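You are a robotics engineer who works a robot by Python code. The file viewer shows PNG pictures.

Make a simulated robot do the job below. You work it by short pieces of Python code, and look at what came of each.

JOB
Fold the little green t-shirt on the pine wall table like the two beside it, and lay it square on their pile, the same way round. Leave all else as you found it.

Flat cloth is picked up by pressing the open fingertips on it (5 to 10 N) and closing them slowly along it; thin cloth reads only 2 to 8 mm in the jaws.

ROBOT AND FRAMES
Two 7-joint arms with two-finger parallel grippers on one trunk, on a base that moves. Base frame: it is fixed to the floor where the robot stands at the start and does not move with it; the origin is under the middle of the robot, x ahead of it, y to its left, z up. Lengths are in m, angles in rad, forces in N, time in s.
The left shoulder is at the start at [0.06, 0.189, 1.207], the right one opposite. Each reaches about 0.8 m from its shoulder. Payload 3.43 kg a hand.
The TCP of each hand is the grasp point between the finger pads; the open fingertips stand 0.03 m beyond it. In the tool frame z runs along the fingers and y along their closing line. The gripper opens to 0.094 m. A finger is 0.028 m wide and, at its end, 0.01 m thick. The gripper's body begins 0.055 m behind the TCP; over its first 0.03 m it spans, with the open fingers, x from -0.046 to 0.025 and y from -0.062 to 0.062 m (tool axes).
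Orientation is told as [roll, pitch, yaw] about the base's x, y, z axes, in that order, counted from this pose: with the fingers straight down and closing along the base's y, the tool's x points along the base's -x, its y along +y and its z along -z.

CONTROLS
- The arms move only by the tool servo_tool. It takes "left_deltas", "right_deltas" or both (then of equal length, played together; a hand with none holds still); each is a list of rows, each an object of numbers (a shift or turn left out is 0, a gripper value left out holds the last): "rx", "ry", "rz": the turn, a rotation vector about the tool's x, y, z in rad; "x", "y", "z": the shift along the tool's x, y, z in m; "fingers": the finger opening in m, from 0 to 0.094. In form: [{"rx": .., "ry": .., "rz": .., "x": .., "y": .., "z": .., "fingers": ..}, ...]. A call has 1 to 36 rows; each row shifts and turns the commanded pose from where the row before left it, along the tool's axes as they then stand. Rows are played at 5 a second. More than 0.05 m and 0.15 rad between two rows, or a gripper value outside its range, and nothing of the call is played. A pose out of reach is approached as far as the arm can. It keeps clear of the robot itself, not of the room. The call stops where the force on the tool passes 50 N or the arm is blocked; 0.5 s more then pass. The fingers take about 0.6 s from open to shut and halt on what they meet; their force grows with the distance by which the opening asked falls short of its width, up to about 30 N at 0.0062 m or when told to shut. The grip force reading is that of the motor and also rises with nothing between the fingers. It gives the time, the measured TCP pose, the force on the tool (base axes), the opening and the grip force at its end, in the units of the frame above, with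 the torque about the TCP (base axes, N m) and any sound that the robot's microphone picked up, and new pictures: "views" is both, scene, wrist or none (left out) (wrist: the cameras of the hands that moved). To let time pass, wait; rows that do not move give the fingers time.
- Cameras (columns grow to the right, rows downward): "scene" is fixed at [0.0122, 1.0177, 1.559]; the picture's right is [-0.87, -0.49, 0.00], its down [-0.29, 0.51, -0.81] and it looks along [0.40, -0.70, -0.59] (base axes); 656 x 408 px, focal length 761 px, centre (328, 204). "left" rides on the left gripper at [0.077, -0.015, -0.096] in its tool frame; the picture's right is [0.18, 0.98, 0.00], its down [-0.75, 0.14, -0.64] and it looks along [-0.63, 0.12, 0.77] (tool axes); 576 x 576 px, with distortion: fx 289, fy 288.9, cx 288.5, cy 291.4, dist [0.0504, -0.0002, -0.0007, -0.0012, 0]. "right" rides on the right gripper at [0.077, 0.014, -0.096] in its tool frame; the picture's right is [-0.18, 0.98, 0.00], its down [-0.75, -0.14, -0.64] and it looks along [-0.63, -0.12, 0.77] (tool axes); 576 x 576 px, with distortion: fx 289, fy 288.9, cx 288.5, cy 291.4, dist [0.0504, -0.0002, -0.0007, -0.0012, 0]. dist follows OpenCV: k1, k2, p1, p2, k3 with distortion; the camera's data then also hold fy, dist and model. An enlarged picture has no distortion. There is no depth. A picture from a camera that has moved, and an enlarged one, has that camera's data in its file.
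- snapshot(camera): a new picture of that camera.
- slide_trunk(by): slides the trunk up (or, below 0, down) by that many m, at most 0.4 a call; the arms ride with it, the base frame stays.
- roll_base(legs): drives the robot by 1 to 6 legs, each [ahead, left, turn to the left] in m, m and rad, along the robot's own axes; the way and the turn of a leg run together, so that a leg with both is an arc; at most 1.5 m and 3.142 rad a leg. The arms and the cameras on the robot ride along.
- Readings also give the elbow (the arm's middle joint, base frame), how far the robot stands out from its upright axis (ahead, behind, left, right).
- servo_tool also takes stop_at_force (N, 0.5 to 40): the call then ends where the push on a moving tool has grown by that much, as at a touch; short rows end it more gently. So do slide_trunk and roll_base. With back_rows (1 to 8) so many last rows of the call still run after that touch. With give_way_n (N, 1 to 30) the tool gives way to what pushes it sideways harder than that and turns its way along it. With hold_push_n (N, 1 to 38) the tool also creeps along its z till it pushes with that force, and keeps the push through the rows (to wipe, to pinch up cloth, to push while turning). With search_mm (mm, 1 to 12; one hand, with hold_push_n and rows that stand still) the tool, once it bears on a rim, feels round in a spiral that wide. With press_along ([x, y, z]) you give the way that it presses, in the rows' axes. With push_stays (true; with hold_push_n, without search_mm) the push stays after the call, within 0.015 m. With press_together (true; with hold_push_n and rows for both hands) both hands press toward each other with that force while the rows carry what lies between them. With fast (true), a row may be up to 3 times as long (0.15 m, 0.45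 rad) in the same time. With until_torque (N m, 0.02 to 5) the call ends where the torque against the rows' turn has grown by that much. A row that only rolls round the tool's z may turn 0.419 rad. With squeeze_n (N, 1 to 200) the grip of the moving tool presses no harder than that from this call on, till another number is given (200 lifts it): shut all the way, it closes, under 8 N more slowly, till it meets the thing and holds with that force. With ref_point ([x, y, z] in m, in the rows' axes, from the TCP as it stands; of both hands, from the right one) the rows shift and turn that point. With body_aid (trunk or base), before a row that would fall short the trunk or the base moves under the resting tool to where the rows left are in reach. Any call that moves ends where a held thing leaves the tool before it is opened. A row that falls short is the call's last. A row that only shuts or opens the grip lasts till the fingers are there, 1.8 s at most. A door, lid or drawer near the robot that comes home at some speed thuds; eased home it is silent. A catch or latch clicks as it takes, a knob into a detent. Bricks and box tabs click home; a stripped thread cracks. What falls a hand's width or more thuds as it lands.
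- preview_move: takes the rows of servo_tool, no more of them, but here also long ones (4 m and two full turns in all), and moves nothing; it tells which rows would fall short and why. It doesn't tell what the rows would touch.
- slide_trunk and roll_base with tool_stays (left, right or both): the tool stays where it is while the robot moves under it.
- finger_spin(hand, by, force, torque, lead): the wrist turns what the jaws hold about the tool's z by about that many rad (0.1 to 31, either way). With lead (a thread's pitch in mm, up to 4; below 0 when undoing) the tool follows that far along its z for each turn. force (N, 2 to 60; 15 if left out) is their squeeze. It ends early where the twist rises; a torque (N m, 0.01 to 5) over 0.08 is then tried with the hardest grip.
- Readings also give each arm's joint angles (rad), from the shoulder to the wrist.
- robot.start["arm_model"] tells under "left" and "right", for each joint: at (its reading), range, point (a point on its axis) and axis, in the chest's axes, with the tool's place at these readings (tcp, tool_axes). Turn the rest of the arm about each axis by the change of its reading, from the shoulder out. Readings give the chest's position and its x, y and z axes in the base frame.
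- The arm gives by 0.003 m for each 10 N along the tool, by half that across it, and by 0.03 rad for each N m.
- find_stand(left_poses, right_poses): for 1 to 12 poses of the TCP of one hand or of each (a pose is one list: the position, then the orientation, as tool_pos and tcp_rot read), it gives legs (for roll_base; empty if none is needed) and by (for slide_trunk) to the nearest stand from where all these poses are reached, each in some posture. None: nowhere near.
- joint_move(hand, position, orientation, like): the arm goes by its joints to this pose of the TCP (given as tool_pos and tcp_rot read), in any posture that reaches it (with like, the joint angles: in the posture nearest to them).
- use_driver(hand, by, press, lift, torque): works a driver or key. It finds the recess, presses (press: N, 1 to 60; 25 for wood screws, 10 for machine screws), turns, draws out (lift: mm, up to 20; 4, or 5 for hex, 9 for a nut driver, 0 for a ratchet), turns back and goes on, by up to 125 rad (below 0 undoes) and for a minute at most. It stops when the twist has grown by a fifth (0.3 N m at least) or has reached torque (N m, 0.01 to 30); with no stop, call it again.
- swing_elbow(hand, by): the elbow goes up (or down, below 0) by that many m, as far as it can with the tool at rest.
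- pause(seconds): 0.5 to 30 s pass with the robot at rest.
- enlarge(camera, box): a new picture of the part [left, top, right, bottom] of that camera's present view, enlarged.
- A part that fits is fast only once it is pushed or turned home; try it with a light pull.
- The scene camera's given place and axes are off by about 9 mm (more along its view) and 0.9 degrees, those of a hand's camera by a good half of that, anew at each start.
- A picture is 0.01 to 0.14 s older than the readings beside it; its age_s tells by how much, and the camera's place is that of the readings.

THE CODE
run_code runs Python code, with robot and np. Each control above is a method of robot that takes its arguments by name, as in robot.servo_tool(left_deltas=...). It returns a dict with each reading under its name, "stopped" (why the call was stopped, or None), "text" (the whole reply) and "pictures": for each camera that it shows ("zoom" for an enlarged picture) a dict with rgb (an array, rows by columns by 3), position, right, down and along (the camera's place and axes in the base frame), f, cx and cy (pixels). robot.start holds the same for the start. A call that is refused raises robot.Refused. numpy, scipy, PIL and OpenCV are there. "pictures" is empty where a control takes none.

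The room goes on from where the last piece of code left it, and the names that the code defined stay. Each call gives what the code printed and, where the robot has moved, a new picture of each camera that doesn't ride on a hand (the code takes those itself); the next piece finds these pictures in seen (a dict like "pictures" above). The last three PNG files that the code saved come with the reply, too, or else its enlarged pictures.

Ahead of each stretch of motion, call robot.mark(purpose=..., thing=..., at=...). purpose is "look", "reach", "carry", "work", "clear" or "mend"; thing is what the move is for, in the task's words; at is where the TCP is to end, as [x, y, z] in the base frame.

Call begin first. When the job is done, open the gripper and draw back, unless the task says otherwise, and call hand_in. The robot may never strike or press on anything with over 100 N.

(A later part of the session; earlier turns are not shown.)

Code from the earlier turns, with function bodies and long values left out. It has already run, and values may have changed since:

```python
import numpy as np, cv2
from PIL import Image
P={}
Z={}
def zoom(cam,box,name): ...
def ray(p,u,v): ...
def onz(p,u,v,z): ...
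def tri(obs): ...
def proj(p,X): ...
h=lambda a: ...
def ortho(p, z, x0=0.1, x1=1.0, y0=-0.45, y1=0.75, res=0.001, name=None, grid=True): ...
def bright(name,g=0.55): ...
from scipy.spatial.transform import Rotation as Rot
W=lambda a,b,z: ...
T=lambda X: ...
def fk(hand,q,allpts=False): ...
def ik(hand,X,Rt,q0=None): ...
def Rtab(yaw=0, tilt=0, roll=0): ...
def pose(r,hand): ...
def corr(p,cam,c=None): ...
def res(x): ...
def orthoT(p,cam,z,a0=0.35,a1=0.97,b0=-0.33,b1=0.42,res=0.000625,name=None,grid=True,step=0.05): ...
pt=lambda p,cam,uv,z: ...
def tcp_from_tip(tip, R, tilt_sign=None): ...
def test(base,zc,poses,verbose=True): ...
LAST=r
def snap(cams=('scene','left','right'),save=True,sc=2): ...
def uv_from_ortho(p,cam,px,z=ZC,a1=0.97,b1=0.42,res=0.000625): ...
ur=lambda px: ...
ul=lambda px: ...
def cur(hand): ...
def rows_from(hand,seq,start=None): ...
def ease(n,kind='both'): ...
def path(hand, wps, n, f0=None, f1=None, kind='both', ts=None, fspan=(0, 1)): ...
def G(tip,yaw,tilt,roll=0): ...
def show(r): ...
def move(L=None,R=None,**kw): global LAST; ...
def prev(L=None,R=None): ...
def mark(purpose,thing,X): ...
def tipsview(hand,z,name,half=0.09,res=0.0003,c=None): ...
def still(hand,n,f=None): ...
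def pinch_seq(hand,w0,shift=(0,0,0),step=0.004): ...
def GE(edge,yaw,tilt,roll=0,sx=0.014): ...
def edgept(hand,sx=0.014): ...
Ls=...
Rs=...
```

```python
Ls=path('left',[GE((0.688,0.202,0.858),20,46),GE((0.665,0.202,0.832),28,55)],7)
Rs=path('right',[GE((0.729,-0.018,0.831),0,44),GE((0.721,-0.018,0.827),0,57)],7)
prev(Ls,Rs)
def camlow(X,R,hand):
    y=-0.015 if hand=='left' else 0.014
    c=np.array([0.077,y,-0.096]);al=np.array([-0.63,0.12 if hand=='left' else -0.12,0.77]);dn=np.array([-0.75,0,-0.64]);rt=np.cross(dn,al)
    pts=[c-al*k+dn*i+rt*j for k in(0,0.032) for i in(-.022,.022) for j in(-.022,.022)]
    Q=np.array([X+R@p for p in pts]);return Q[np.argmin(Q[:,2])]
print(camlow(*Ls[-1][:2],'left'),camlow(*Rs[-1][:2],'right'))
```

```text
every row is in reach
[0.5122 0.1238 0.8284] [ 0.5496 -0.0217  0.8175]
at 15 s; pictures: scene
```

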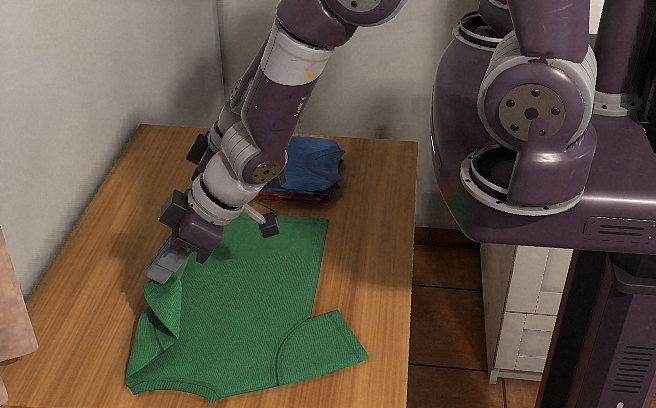

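```python
Ls=path('left',[GE((0.688,0.202,0.858),18,46),GE((0.665,0.202,0.832),24,55)],7)
mark('work','fold the far side of the green t-shirt',Ls[-1][0])
r=move(Ls,Rs)
snap()
```

```text
left tcp [0.6497 0.1945 0.8606] tipmid [0.6723 0.2043 0.8433] z [ 0.75  0.33 -0.58] F [-0.  -0.9 -0.3] M [ 0.08 -0.04  0.03] w 0.0034 g 30.3 q [-0.49  0.45  1.57  1.09  0.92 -0.93 -0.04]
right tcp [ 0.705  -0.0162  0.8551] tipmid [ 0.7302 -0.0164  0.8387] z [ 0.84 -0.01 -0.55] F [ 0.3 -0.3 -0.1] M [0.03 0.01 0.05] w 0.0053 g 3.5 q [-0.44  0.5   1.66  0.78 -2.6   0.82  3.01]
t 16.8 stopped None chest [0.2223 0.0511 1.2031]
left joints allow a turn about the tool's z of: [3.142, -2.967]
right joints allow a turn about the tool's z of: [0.0, -6.109]
at 18 s; pictures: scene, scene.png, left.png, right.png
```

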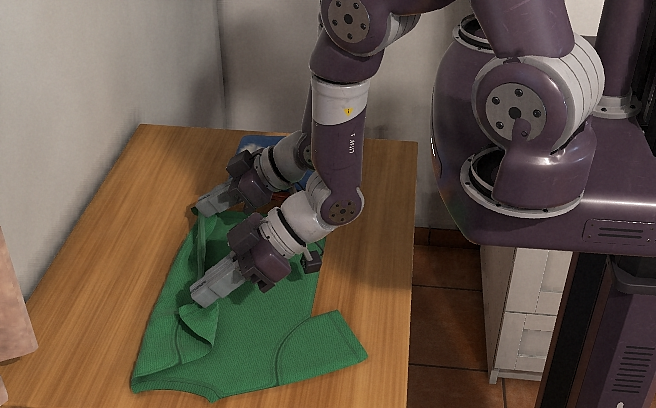

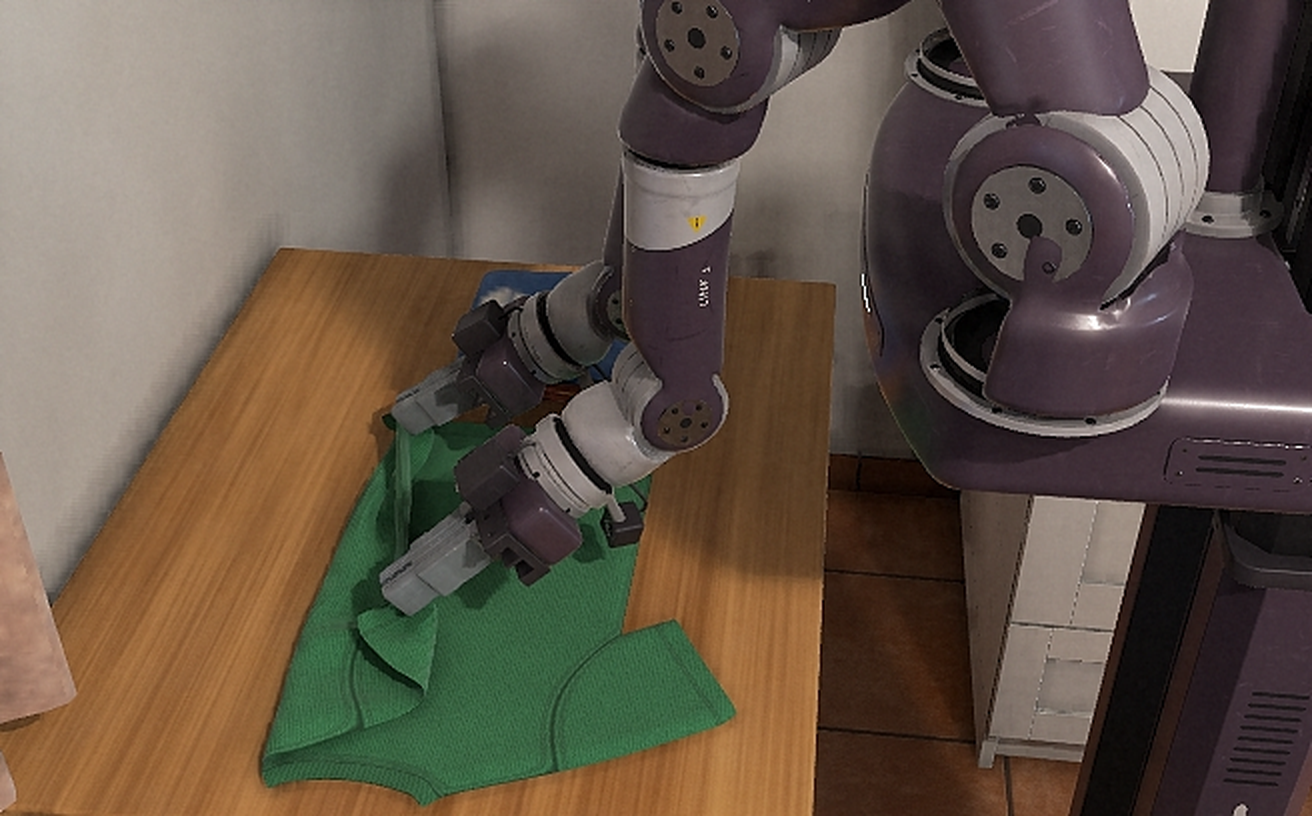

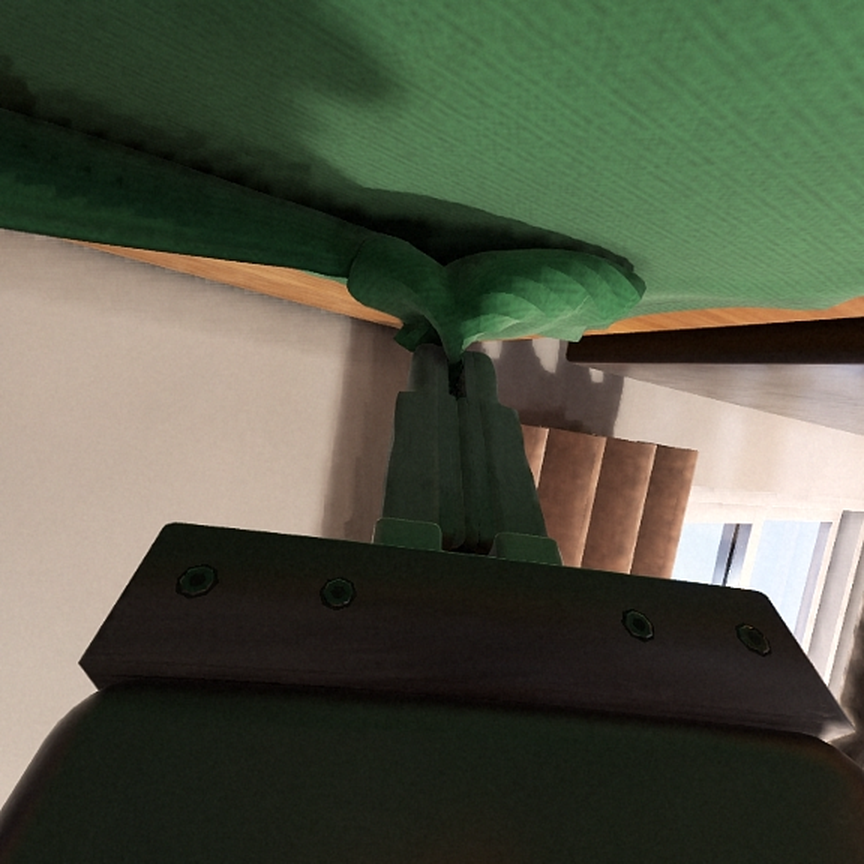

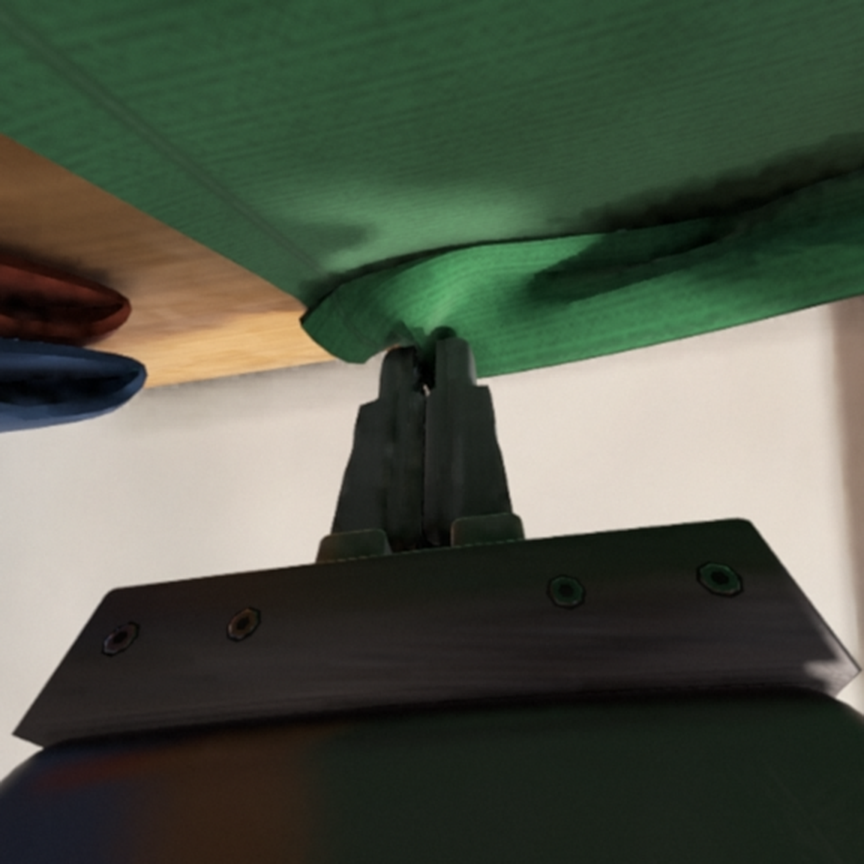

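```python
zoom('scene',[110,190,290,408],'z1')
zoom('scene',[120,280,250,400],'z2')
orthoT(P['scene'],'scene',0.797,name='t_s',a0=0.4,a1=0.85,b0=-0.12,b1=0.38,res=0.0005,step=0.02)
```

```text
z1 (408, 656, 3) {'position': array([0.0122, 1.0177, 1.559 ]), 'right': array([-0.8714, -0.4906,  0.    ]), 'down': array([-0.2891,  0.5134, -0.808 ]), 'along': array([ 0.3964, -0.7041, -0.5892]), 'f': 1424.9, 'cx': 567.6, 'cy': 26.2, 'age_s': 0.057}
z2 (408, 656, 3) {'position': array([0.0122, 1.0177, 1.559 ]), 'right': array([-0.8714, -0.4906,  0.    ]), 'down': array([-0.2891,  0.5134, -0.808 ]), 'along': array([ 0.3964, -0.7041, -0.5892]), 'f': 2588.6, 'cx': 814.2, 'cy': -258.4, 'age_s': 0.057}
at 18 s; pictures: z1.png, z2.png, t_s.png
```

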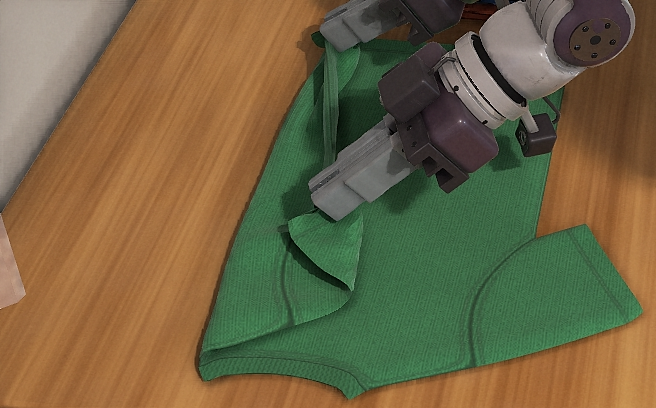

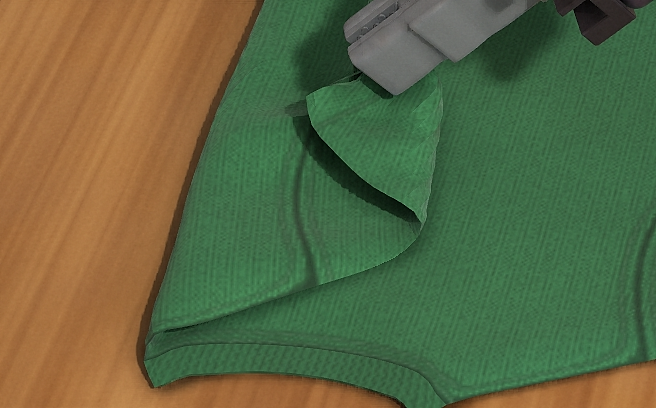

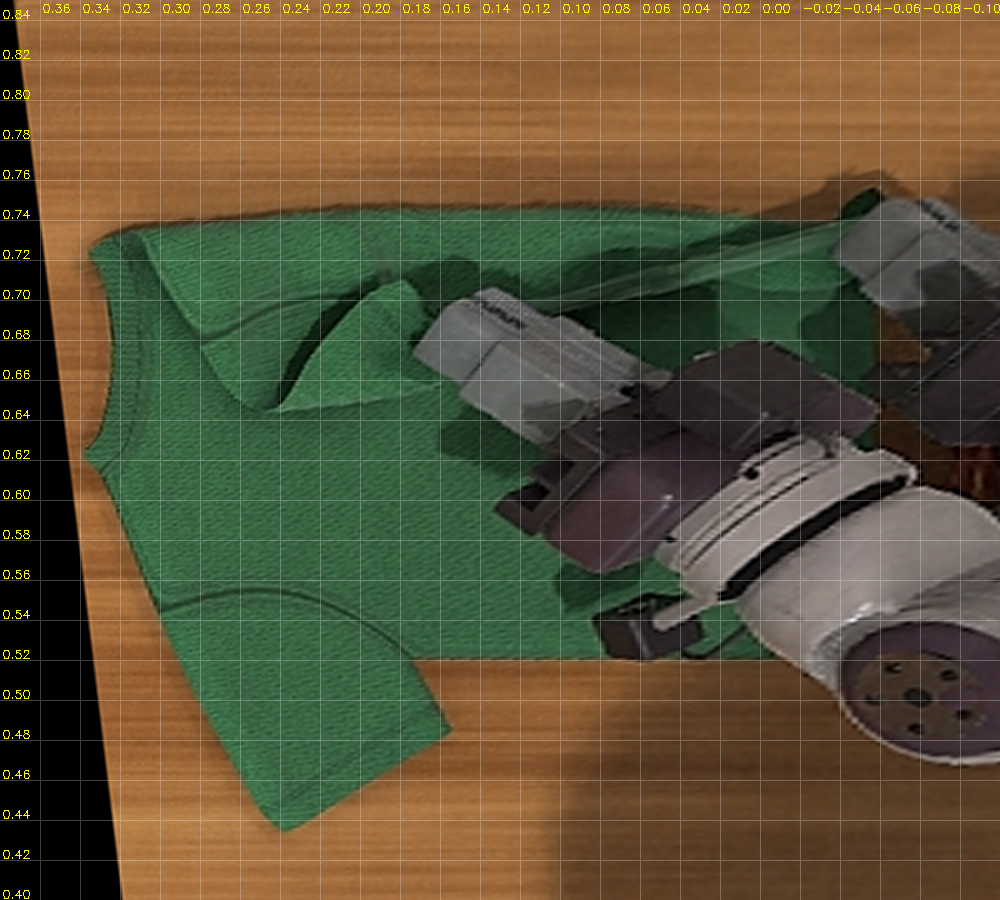

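```python
Ls=path('left',[GE((0.735,0.2,0.87),4,53),GE((0.81,0.198,0.855),-15,50)],9)
Rs=path('right',[GE((0.757,-0.018,0.836),0,54),GE((0.79,-0.018,0.828),0,50)],9)
pr=prev(Ls,Rs)
if 'every row' in pr['text']:
    mark('mend','far fold of the green t-shirt',Ls[-1][0])
    r=move(Ls,Rs)
    snap(('scene',),save=False)
    zoom('scene',[60,190,290,408],'z1')
    orthoT(P['scene'],'scene',0.797,name='t_s',a0=0.4,a1=0.88,b0=-0.12,b1=0.38,res=0.0005,step=0.02)
    snap(('right',))
```

```text
every row is in reach
left tcp [0.7968 0.2026 0.885 ] tipmid [0.8191 0.1969 0.8657] z [ 0.74 -0.19 -0.64] F [ 0.2 -0.3  0.1] M [0.03 0.01 0.07] w 0.0034 g 30.5 q [-0.01  0.65  1.15  1.01 -0.36 -0.56  0.14]
right tcp [ 0.7736 -0.0187  0.8575] tipmid [ 0.7967 -0.0185  0.8384] z [ 0.77  0.01 -0.64] F [ 0.4 -0.4 -0.3] M [ 0.03 -0.    0.05] w 0.0053 g 2.5 q [-0.33  0.62  1.45  0.67 -2.62  0.53  2.91]
t 20.1 stopped None chest [0.2232 0.0513 1.2041]
left joints allow a turn about the tool's z of: [3.316, -2.793]
right joints allow a turn about the tool's z of: [0.175, -6.109]
z1 (408, 656, 3) {'position': array([0.0122, 1.0177, 1.559 ]), 'right': array([-0.8714, -0.4906,  0.    ]), 'down': array([-0.2891,  0.5134, -0.808 ]), 'along': array([ 0.3964, -0.7041, -0.5892]), 'f': 1424.9, 'cx': 613.9, 'cy': 26.2, 'age_s': 0.099}
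at 21 s; pictures: scene, z1.png, t_s.png, right.png
```

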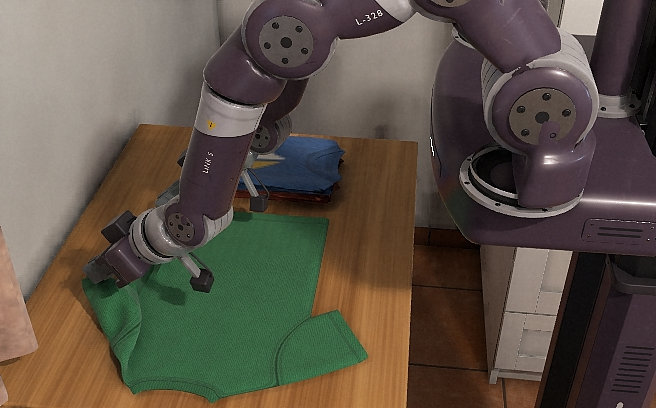

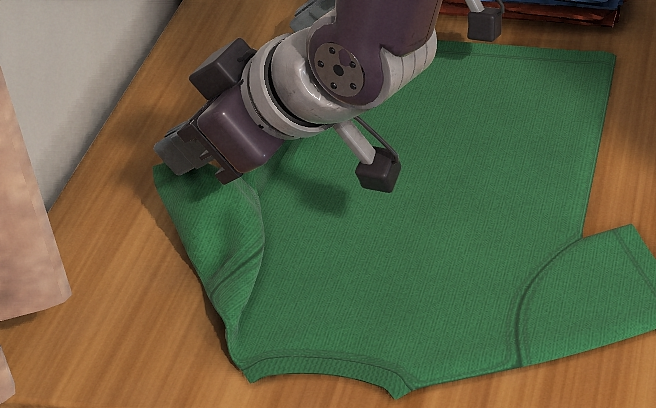

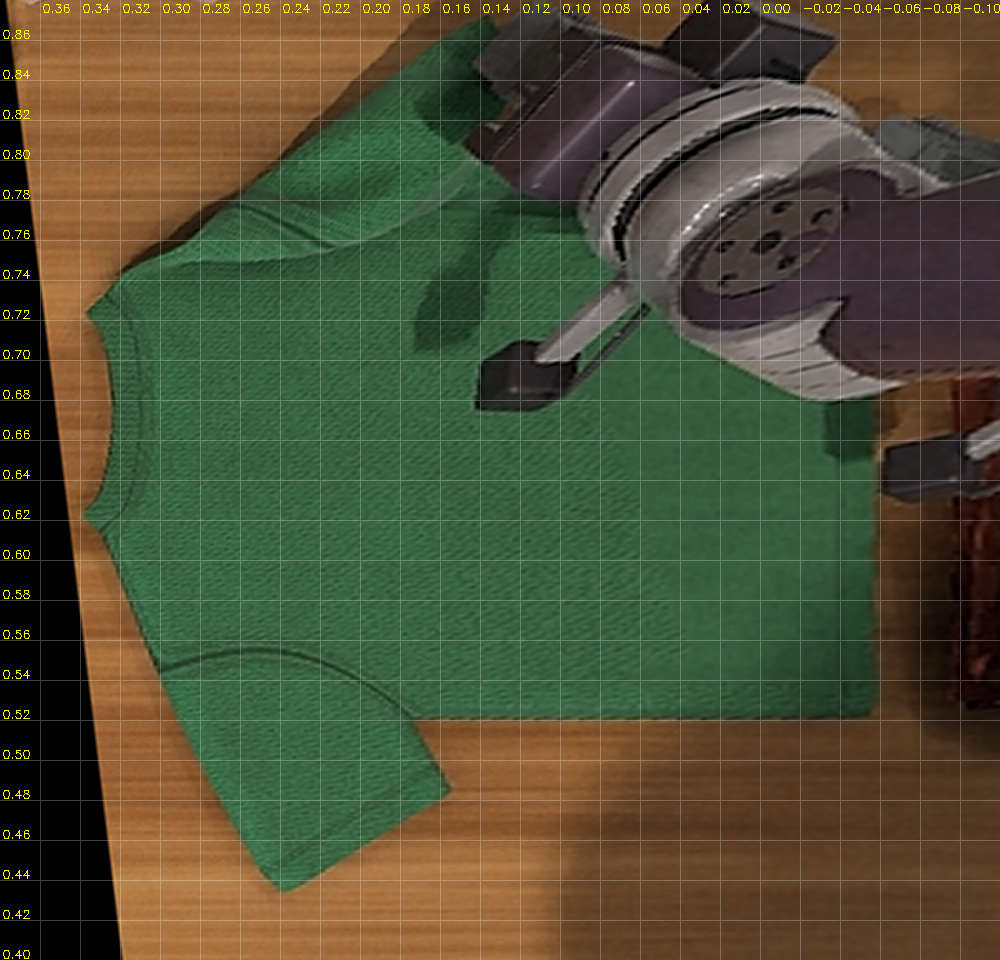

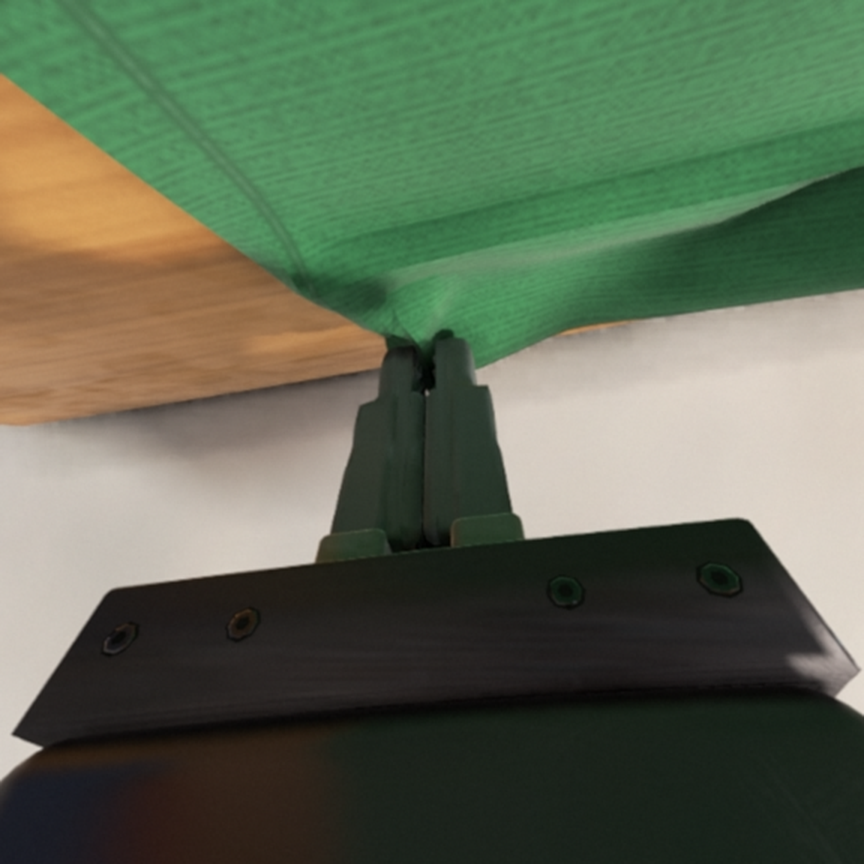

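```python
Ls=path('left',[GE((0.755,0.2,0.852),2,52),GE((0.697,0.2,0.824),22,53)],10)
Rs=path('right',[GE((0.768,-0.018,0.828),0,52),GE((0.745,-0.018,0.821),0,54)],10)
pr=prev(Ls,Rs);print(camlow(*Ls[-1][:2],'left'),camlow(*Rs[-1][:2],'right'))
def look(cams=('right',),box=[90,190,290,408],z=0.799):
    snap(('scene',),save=False)
    zoom('scene',box,'z1')
    orthoT(P['scene'],'scene',z,name='t_s',a0=0.4,a1=0.88,b0=-0.14,b1=0.38,res=0.0005,step=0.02)
    if cams:
        snap(cams,save=False)
        Image.fromarray(np.hstack([P[c]['rgb'] for c in cams])).save('hands.png')
if 'every row' in pr['text']:
    mark('work','fold the far side of the green t-shirt',Ls[-1][0])
    r=move(Ls,Rs)
    look(('left','right'))
```

```text
every row is in reach
[0.5368 0.1382 0.8264] [ 0.5733 -0.0217  0.8204]
left tcp [0.6821 0.1937 0.8534] tipmid [0.7043 0.2024 0.8353] z [ 0.74  0.29 -0.6 ] F [ 0.1 -0.6  0. ] M [ 0.04 -0.01  0.01] w 0.0034 g 30.0 q [-0.42  0.58  1.37  1.12  0.81 -0.88 -0.05]
right tcp [ 0.7291 -0.0189  0.8508] tipmid [ 0.7532 -0.0188  0.833 ] z [ 0.8   0.   -0.59] F [ 0.4 -0.1  0. ] M [0.01 0.03 0.02] w 0.0031 g 30.0 q [-0.39  0.57  1.54  0.78 -2.65  0.72  3.  ]
t 23.0 stopped None chest [0.2225 0.0507 1.2051]
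left joints allow a turn about the tool's z of: [3.142, -3.142]
right joints allow a turn about the tool's z of: [0.0, -6.109]
z1 (408, 656, 3) {'position': array([0.0122, 1.0177, 1.559 ]), 'right': array([-0.8714, -0.4906,  0.    ]), 'down': array([-0.2891,  0.5134, -0.808 ]), 'along': array([ 0.3964, -0.7041, -0.5892]), 'f': 1424.9, 'cx': 586.3, 'cy': 26.2, 'age_s': 0.064}
at 23 s; pictures: scene, z1.png, t_s.png, hands.png
```

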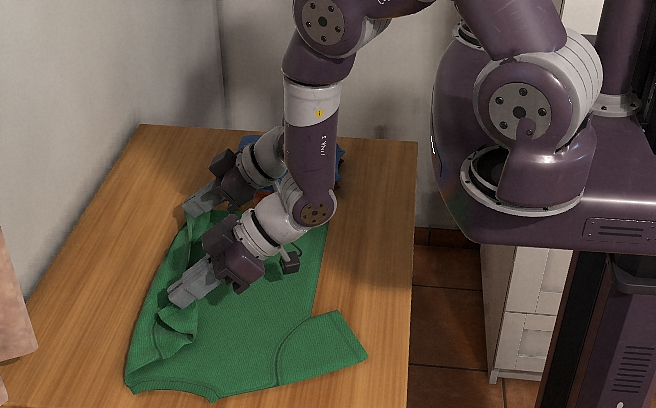

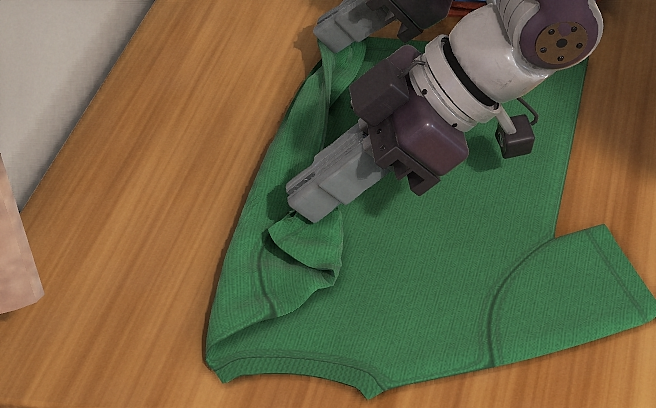

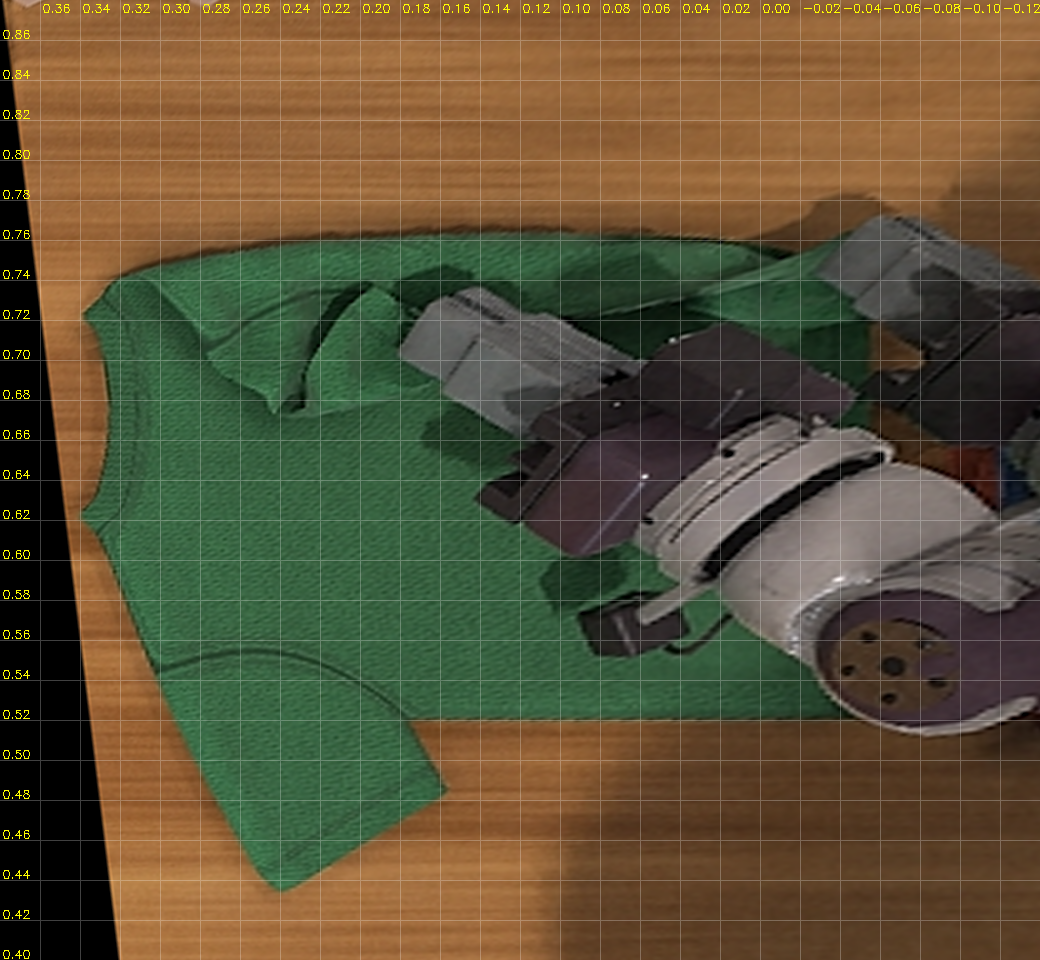

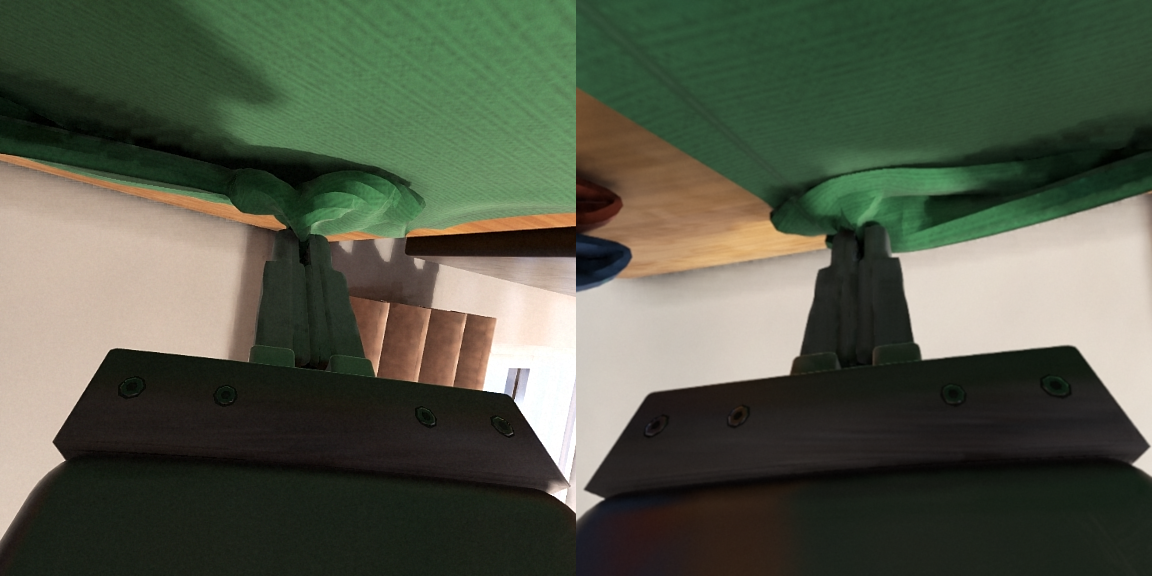

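```python
la=[0.691,0.684,0.672,0.658,0.644,0.632];ra=[0.741,0.735,0.726,0.715,0.704,0.695]
fs=[0.0,0.0125,0.0125,0.0125,0.0125,0.0125]
Ls=[(*GE((a,0.2+0.12*(a-0.697),0.824),22,53),f) for a,f in zip(la,fs)]
Rs=[(*GE((a,-0.019,0.821),0,53),f) for a,f in zip(ra,fs)]
pr=prev(Ls,Rs)
if 'every row' in pr['text']:
    mark('clear','far side of the green t-shirt',Ls[-1][0])
    r=move(Ls,Rs)
    look(('left','right'))
```

```text
right hand would fall short: row 6 (row 6: joint 3, 7 at its end (1 is at the shoulder); short by 0.01 m and 0.017 rad; another posture of the arm reaches the last pose; with body_aid the robot looks for a place from which the rows are in reach)
at 23 s; pictures: scene
```

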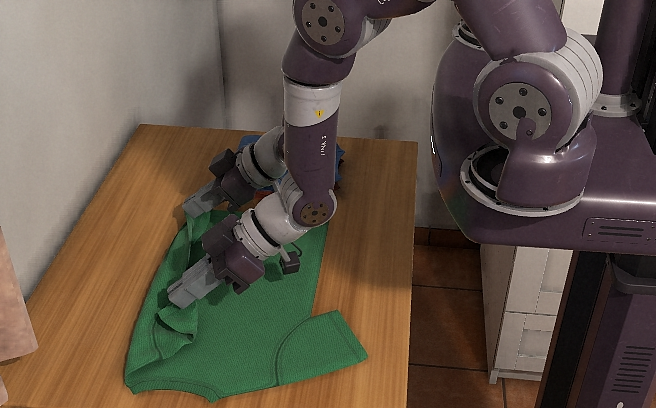

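```python
Rs=[(*GE((a,-0.019,0.820),0,tl),f) for a,f,tl in zip(ra,fs,[53,52,50,48,45,42])]
pr=prev(Ls,Rs)
if 'every row' in pr['text']:
    mark('clear','far side of the green t-shirt',Ls[-1][0])
    r=move(Ls,Rs)
    look(('left','right'))
```

```text
every row is in reach
left tcp [0.6188 0.187  0.8537] tipmid [0.641  0.1961 0.8358] z [ 0.74  0.3  -0.6 ] F [ 0.  -0.8 -0.1] M [ 0.06 -0.01  0.08] w 0.0124 g 0.0 q [-0.57  0.53  1.48  1.22  0.89 -0.98  0.08]
right tcp [ 0.6851 -0.0191  0.8511] tipmid [ 0.7053 -0.019   0.8289] z [ 0.67  0.   -0.74] F [ 0.2 -0.3  0. ] M [0.03 0.02 0.03] w 0.013 g 0.0 q [-0.41  0.44  1.54  0.97 -2.61  0.56  2.99]
t 25.2 stopped None chest [0.2221 0.0509 1.2107]
left joints allow a turn about the tool's z of: [3.316, -2.967]
right joints allow a turn about the tool's z of: [0.0, -6.109]
z1 (408, 656, 3) {'position': array([0.0122, 1.0177, 1.559 ]), 'right': array([-0.8714, -0.4906,  0.    ]), 'down': array([-0.2891,  0.5134, -0.808 ]), 'along': array([ 0.3964, -0.7041, -0.5892]), 'f': 1424.9, 'cx': 586.3, 'cy': 26.2, 'age_s': 0.095}
at 25 s; pictures: scene, z1.png, t_s.png, hands.png
```

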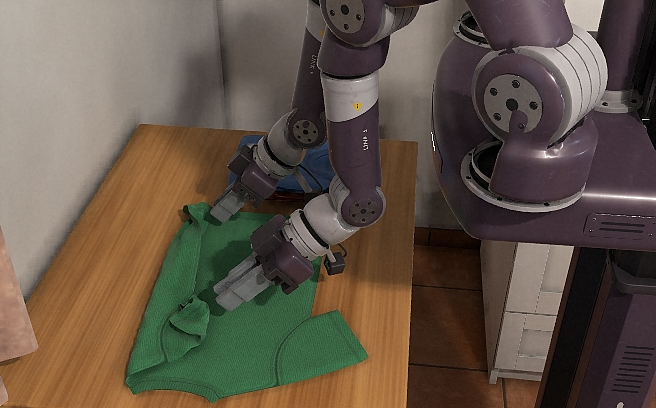

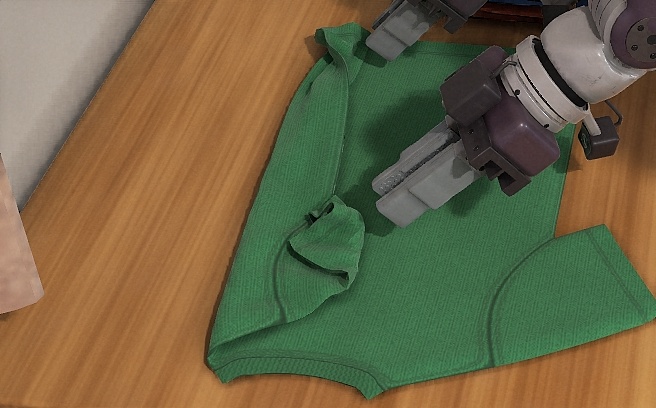

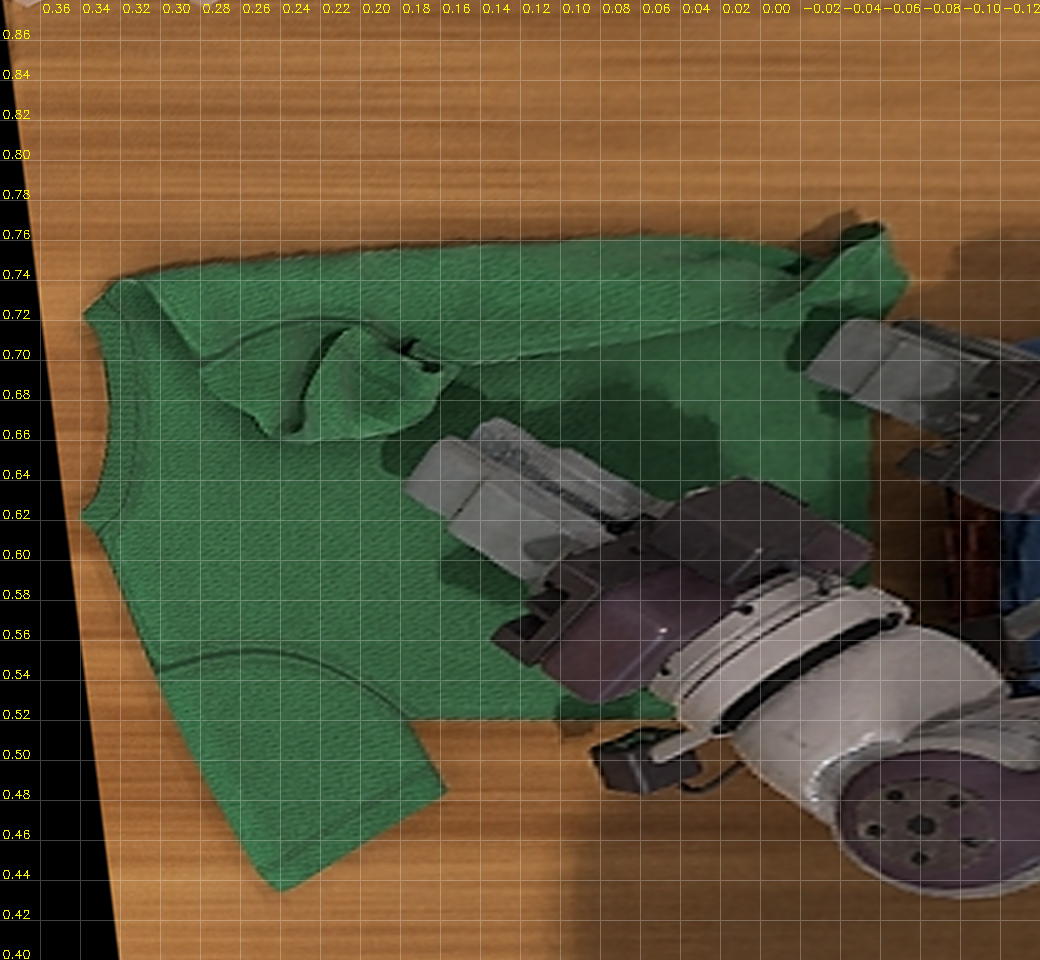

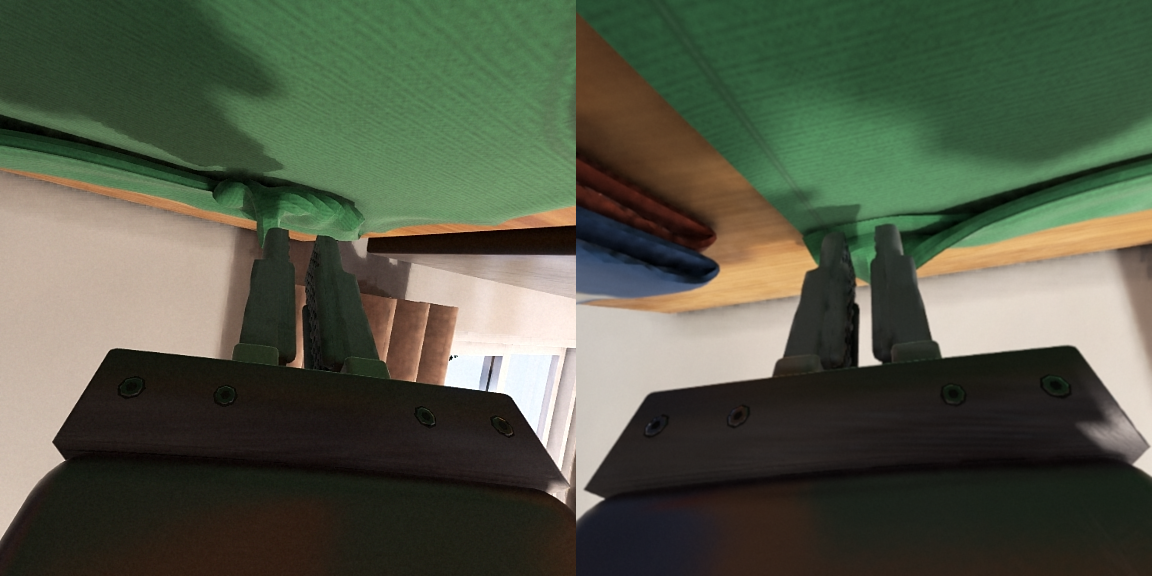

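```python
zoom('scene',[140,285,240,365],'z1')
zoom('scene',[160,190,240,260],'z2')
zoom('left',[200,150,380,270],'z3')
```

```text
z1 (408, 656, 3) {'position': array([0.0122, 1.0177, 1.559 ]), 'right': array([-0.8714, -0.4906,  0.    ]), 'down': array([-0.2891,  0.5134, -0.808 ]), 'along': array([ 0.3964, -0.7041, -0.5892]), 'f': 3882.8, 'cx': 1031.8, 'cy': -413.1, 'age_s': 0.095}
z2 (408, 656, 3) {'position': array([0.0122, 1.0177, 1.559 ]), 'right': array([-0.8714, -0.4906,  0.    ]), 'down': array([-0.2891,  0.5134, -0.808 ]), 'along': array([ 0.3964, -0.7041, -0.5892]), 'f': 4437.5, 'cx': 1074.1, 'cy': 81.6, 'age_s': 0.095}
z3 (576, 576, 3) {'position': array([0.42  , 0.317 , 0.8495]), 'right': array([-0.7745,  0.6155, -0.1457]), 'down': array([-0.1428,  0.054 ,  0.9883]), 'along': array([0.6161, 0.7863, 0.0461]), 'f': 929.3, 'cx': 282.8, 'cy': 546.6, 'age_s': 0.026}
at 25 s; pictures: z1.png, z2.png, z3.png
```

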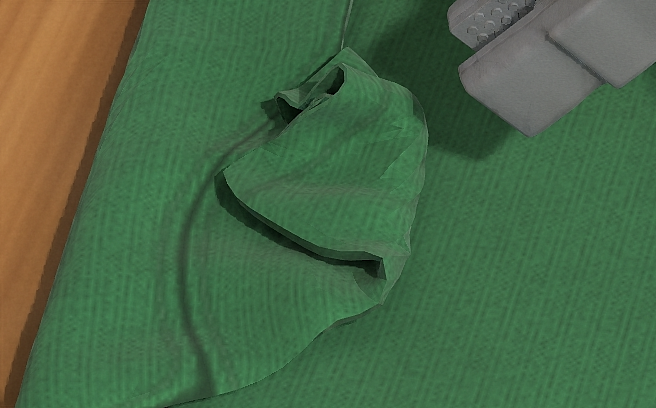

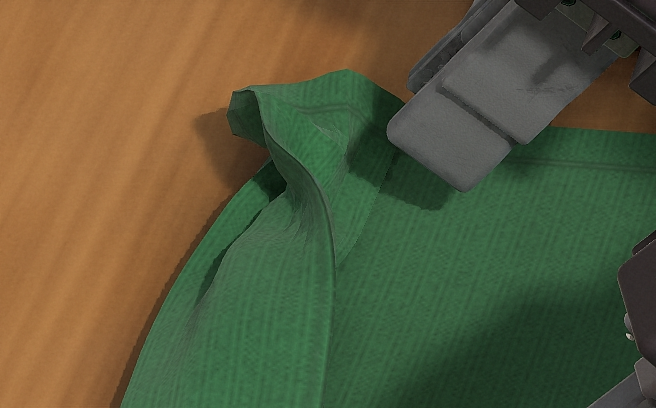

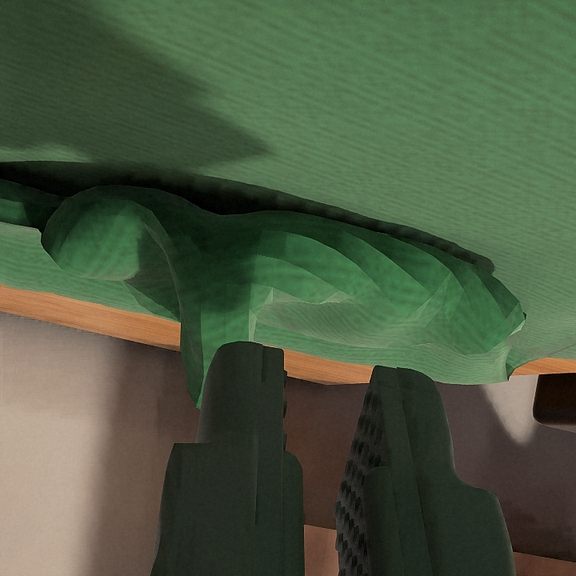

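```python
def GT(tip,yaw,tilt=0,roll=0):
    R=Rtab(yaw,tilt,roll);return np.array(tip)-R@np.array([0,0,0.03]),R
Ls=path('left',[GT((0.665,0.205,0.862),-15,30),GT((0.732,0.212,0.845),-90,0)],16,0.0125,0.0125)
prev(L=Ls)
for yw in(127,-53):
    Rs=path('right',[GT((0.715,-0.01,0.86),yw*0.3,25),GT((0.75,0.0,0.85),yw,0)],20,0.0125,0.0125)
    print(yw);prev(R=Rs)
```

```text
left hand would fall short: row 14, 15, 16 (row 14: joint 5 at its end (1 is at the shoulder); short by 0.007 m and 0.105 rad; another posture of the arm reaches the last pose; with body_aid the robot looks for a place from which the rows are in reach)
127
right hand would fall short: row 5, 6, 7, 8, 9, 10, 16, 17, 18, 19, 20 (row 5: joint 3, 5 at its end (1 is at the shoulder); short by 0.007 m and 0.105 rad; another posture of the arm reaches the last pose; with body_aid the robot looks for a place from which the rows are in reach)
-53
every row is in reach
at 25 s; pictures: scene
```

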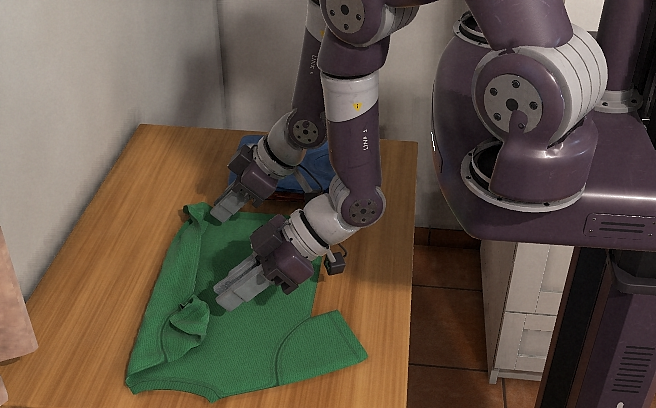

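```python
def GS(tip,az,tilt,yaw):
    # tool leaning by tilt toward azimuth az, spun so that its heading is yaw
    R=Rtab(az,tilt)@Rot.from_euler('z',-(yaw-az),degrees=True).as_matrix()
    return np.array(tip)-R@np.array([0,0,0.03]),R
for az in(-5,-10,0):
    Ls=path('left',[GS((0.66,0.205,0.86),az,35,-15),GS((0.705,0.21,0.858),az,15,-60),GS((0.732,0.212,0.845),az,0,-90)],18,0.0125,0.0125)
    print(az);pr=prev(L=Ls)
print(pr.keys())
```

```text
-5
left hand would fall short: row 14, 15, 16, 17, 18 (row 14: joint 5 at its end (1 is at the shoulder); short by 0.003 m and 0.035 rad; another posture of the arm reaches the last pose; with body_aid the robot looks for a place from which the rows are in reach)
-10
left hand would fall short: row 15, 16, 17, 18 (row 15: joint 5 at its end (1 is at the shoulder); short by 0.007 m and 0.105 rad; another posture of the arm reaches the last pose; with body_aid the robot looks for a place from which the rows are in reach)
0
every row is in reach
dict_keys(['stopped', 'text', 'every row is in reach', 'pictures'])
at 25 s; pictures: scene
```

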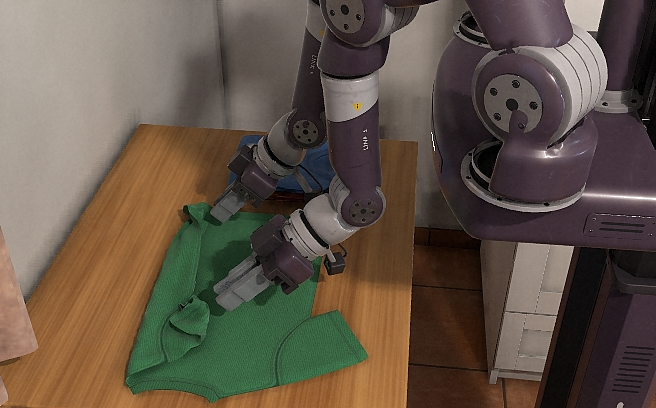

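```python
Ls=path('left',[GS((0.66,0.205,0.86),0,35,-15),GS((0.705,0.21,0.858),0,15,-60),GS((0.732,0.212,0.845),0,0,-90)],18,0.0125,0.0125)
Rs=path('right',[GT((0.715,-0.01,0.86),-16,25),GT((0.75,0.0,0.85),-53,0)],18,0.0125,0.0125)
Ls=[(X,R,0.0125 if i<8 else 0.004) for i,(X,R,f) in enumerate(Ls)];Rs=[(X,R,0.0125 if i<8 else 0.004) for i,(X,R,f) in enumerate(Rs)]
pr=prev(Ls,Rs)
if 'every row' in pr['text']:
    Zs1=dict(Z)
    mark('mend','curled cuff and hem corner of the green t-shirt',Ls[-1][0])
    r=move(Ls,Rs)
    snap()
```

```text
every row is in reach
Traceback (most recent call last):
  File "code36", line 9, in <module>
    r=move(Ls,Rs)
  File "code17", line 46, in move
    r=robot.servo_tool(**a,**kw);LAST=r;show(r);return r
Refused: row 8 steps farther than a row can; nothing moved
at 25 s; pictures: scene
```

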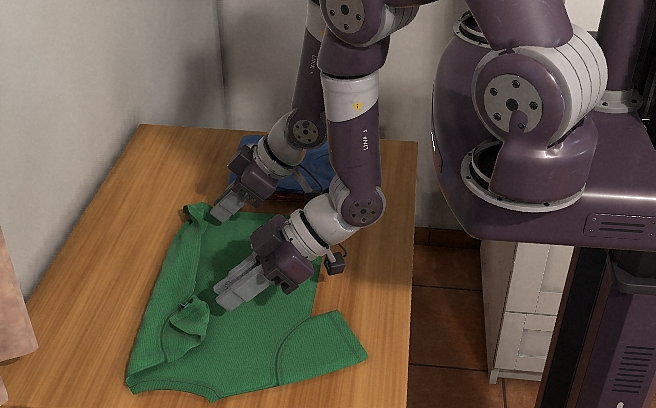

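```python
def maxstep(hand,seq):
    rw=rows_from(hand,seq)
    return max(np.linalg.norm([q['x'],q['y'],q['z']]) for q in rw),max(np.linalg.norm([q['rx'],q['ry'],q['rz']]) for q in rw)
def setf(seq,fn): return [(X,R,fn(i)) for i,(X,R,f) in enumerate(seq)]
N=21
Ls=setf(path('left',[GS((0.66,0.205,0.86),0,35,-15),GS((0.705,0.21,0.858),0,15,-60),GS((0.732,0.212,0.845),0,0,-90)],N),lambda i:0.0125 if i<8 else 0.004)
Rs=setf(path('right',[GT((0.715,-0.01,0.86),-16,25),GT((0.75,0.0,0.85),-53,0)],N),lambda i:0.0125 if i<8 else 0.004)
print(maxstep('left',Ls),maxstep('right',Rs))
pr=prev(Ls,Rs)
if 'every row' in pr['text']:
    mark('mend','curled cuff and hem corner of the green t-shirt',Ls[-1][0])
    r=move(Ls,Rs)
    snap()
```

```text
(np.float64(0.009250954224958882), np.float64(0.13328903803872552)) (np.float64(0.006151311925951021), np.float64(0.08136284006941057))
every row is in reach
left tcp [0.7312 0.2113 0.8731] tipmid [0.7311 0.2112 0.8431] z [-0. -0. -1.] F [-0.1 -0.1  0.1] M [ 0.01 -0.01  0.  ] w 0.005 g 0.0 q [-0.08  0.82  0.73  1.02  0.    0.57 -1.5 ]
right tcp [0.7507 0.0003 0.8795] tipmid [0.7505 0.0003 0.8495] z [-0.01 -0.   -1.  ] F [ 0.1  0.1 -0.1] M [-0.01  0.03  0.  ] w 0.0043 g 0.1 q [-0.27  1.22 -0.04  1.39 -0.    0.58  1.21]
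t 30.7 stopped None chest [0.2238 0.0514 1.2094]
left joints allow a turn about the tool's z of: [1.396, -4.538]
right joints allow a turn about the tool's z of: [1.745, -4.189]
at 31 s; pictures: scene, scene.png, left.png, right.png
```

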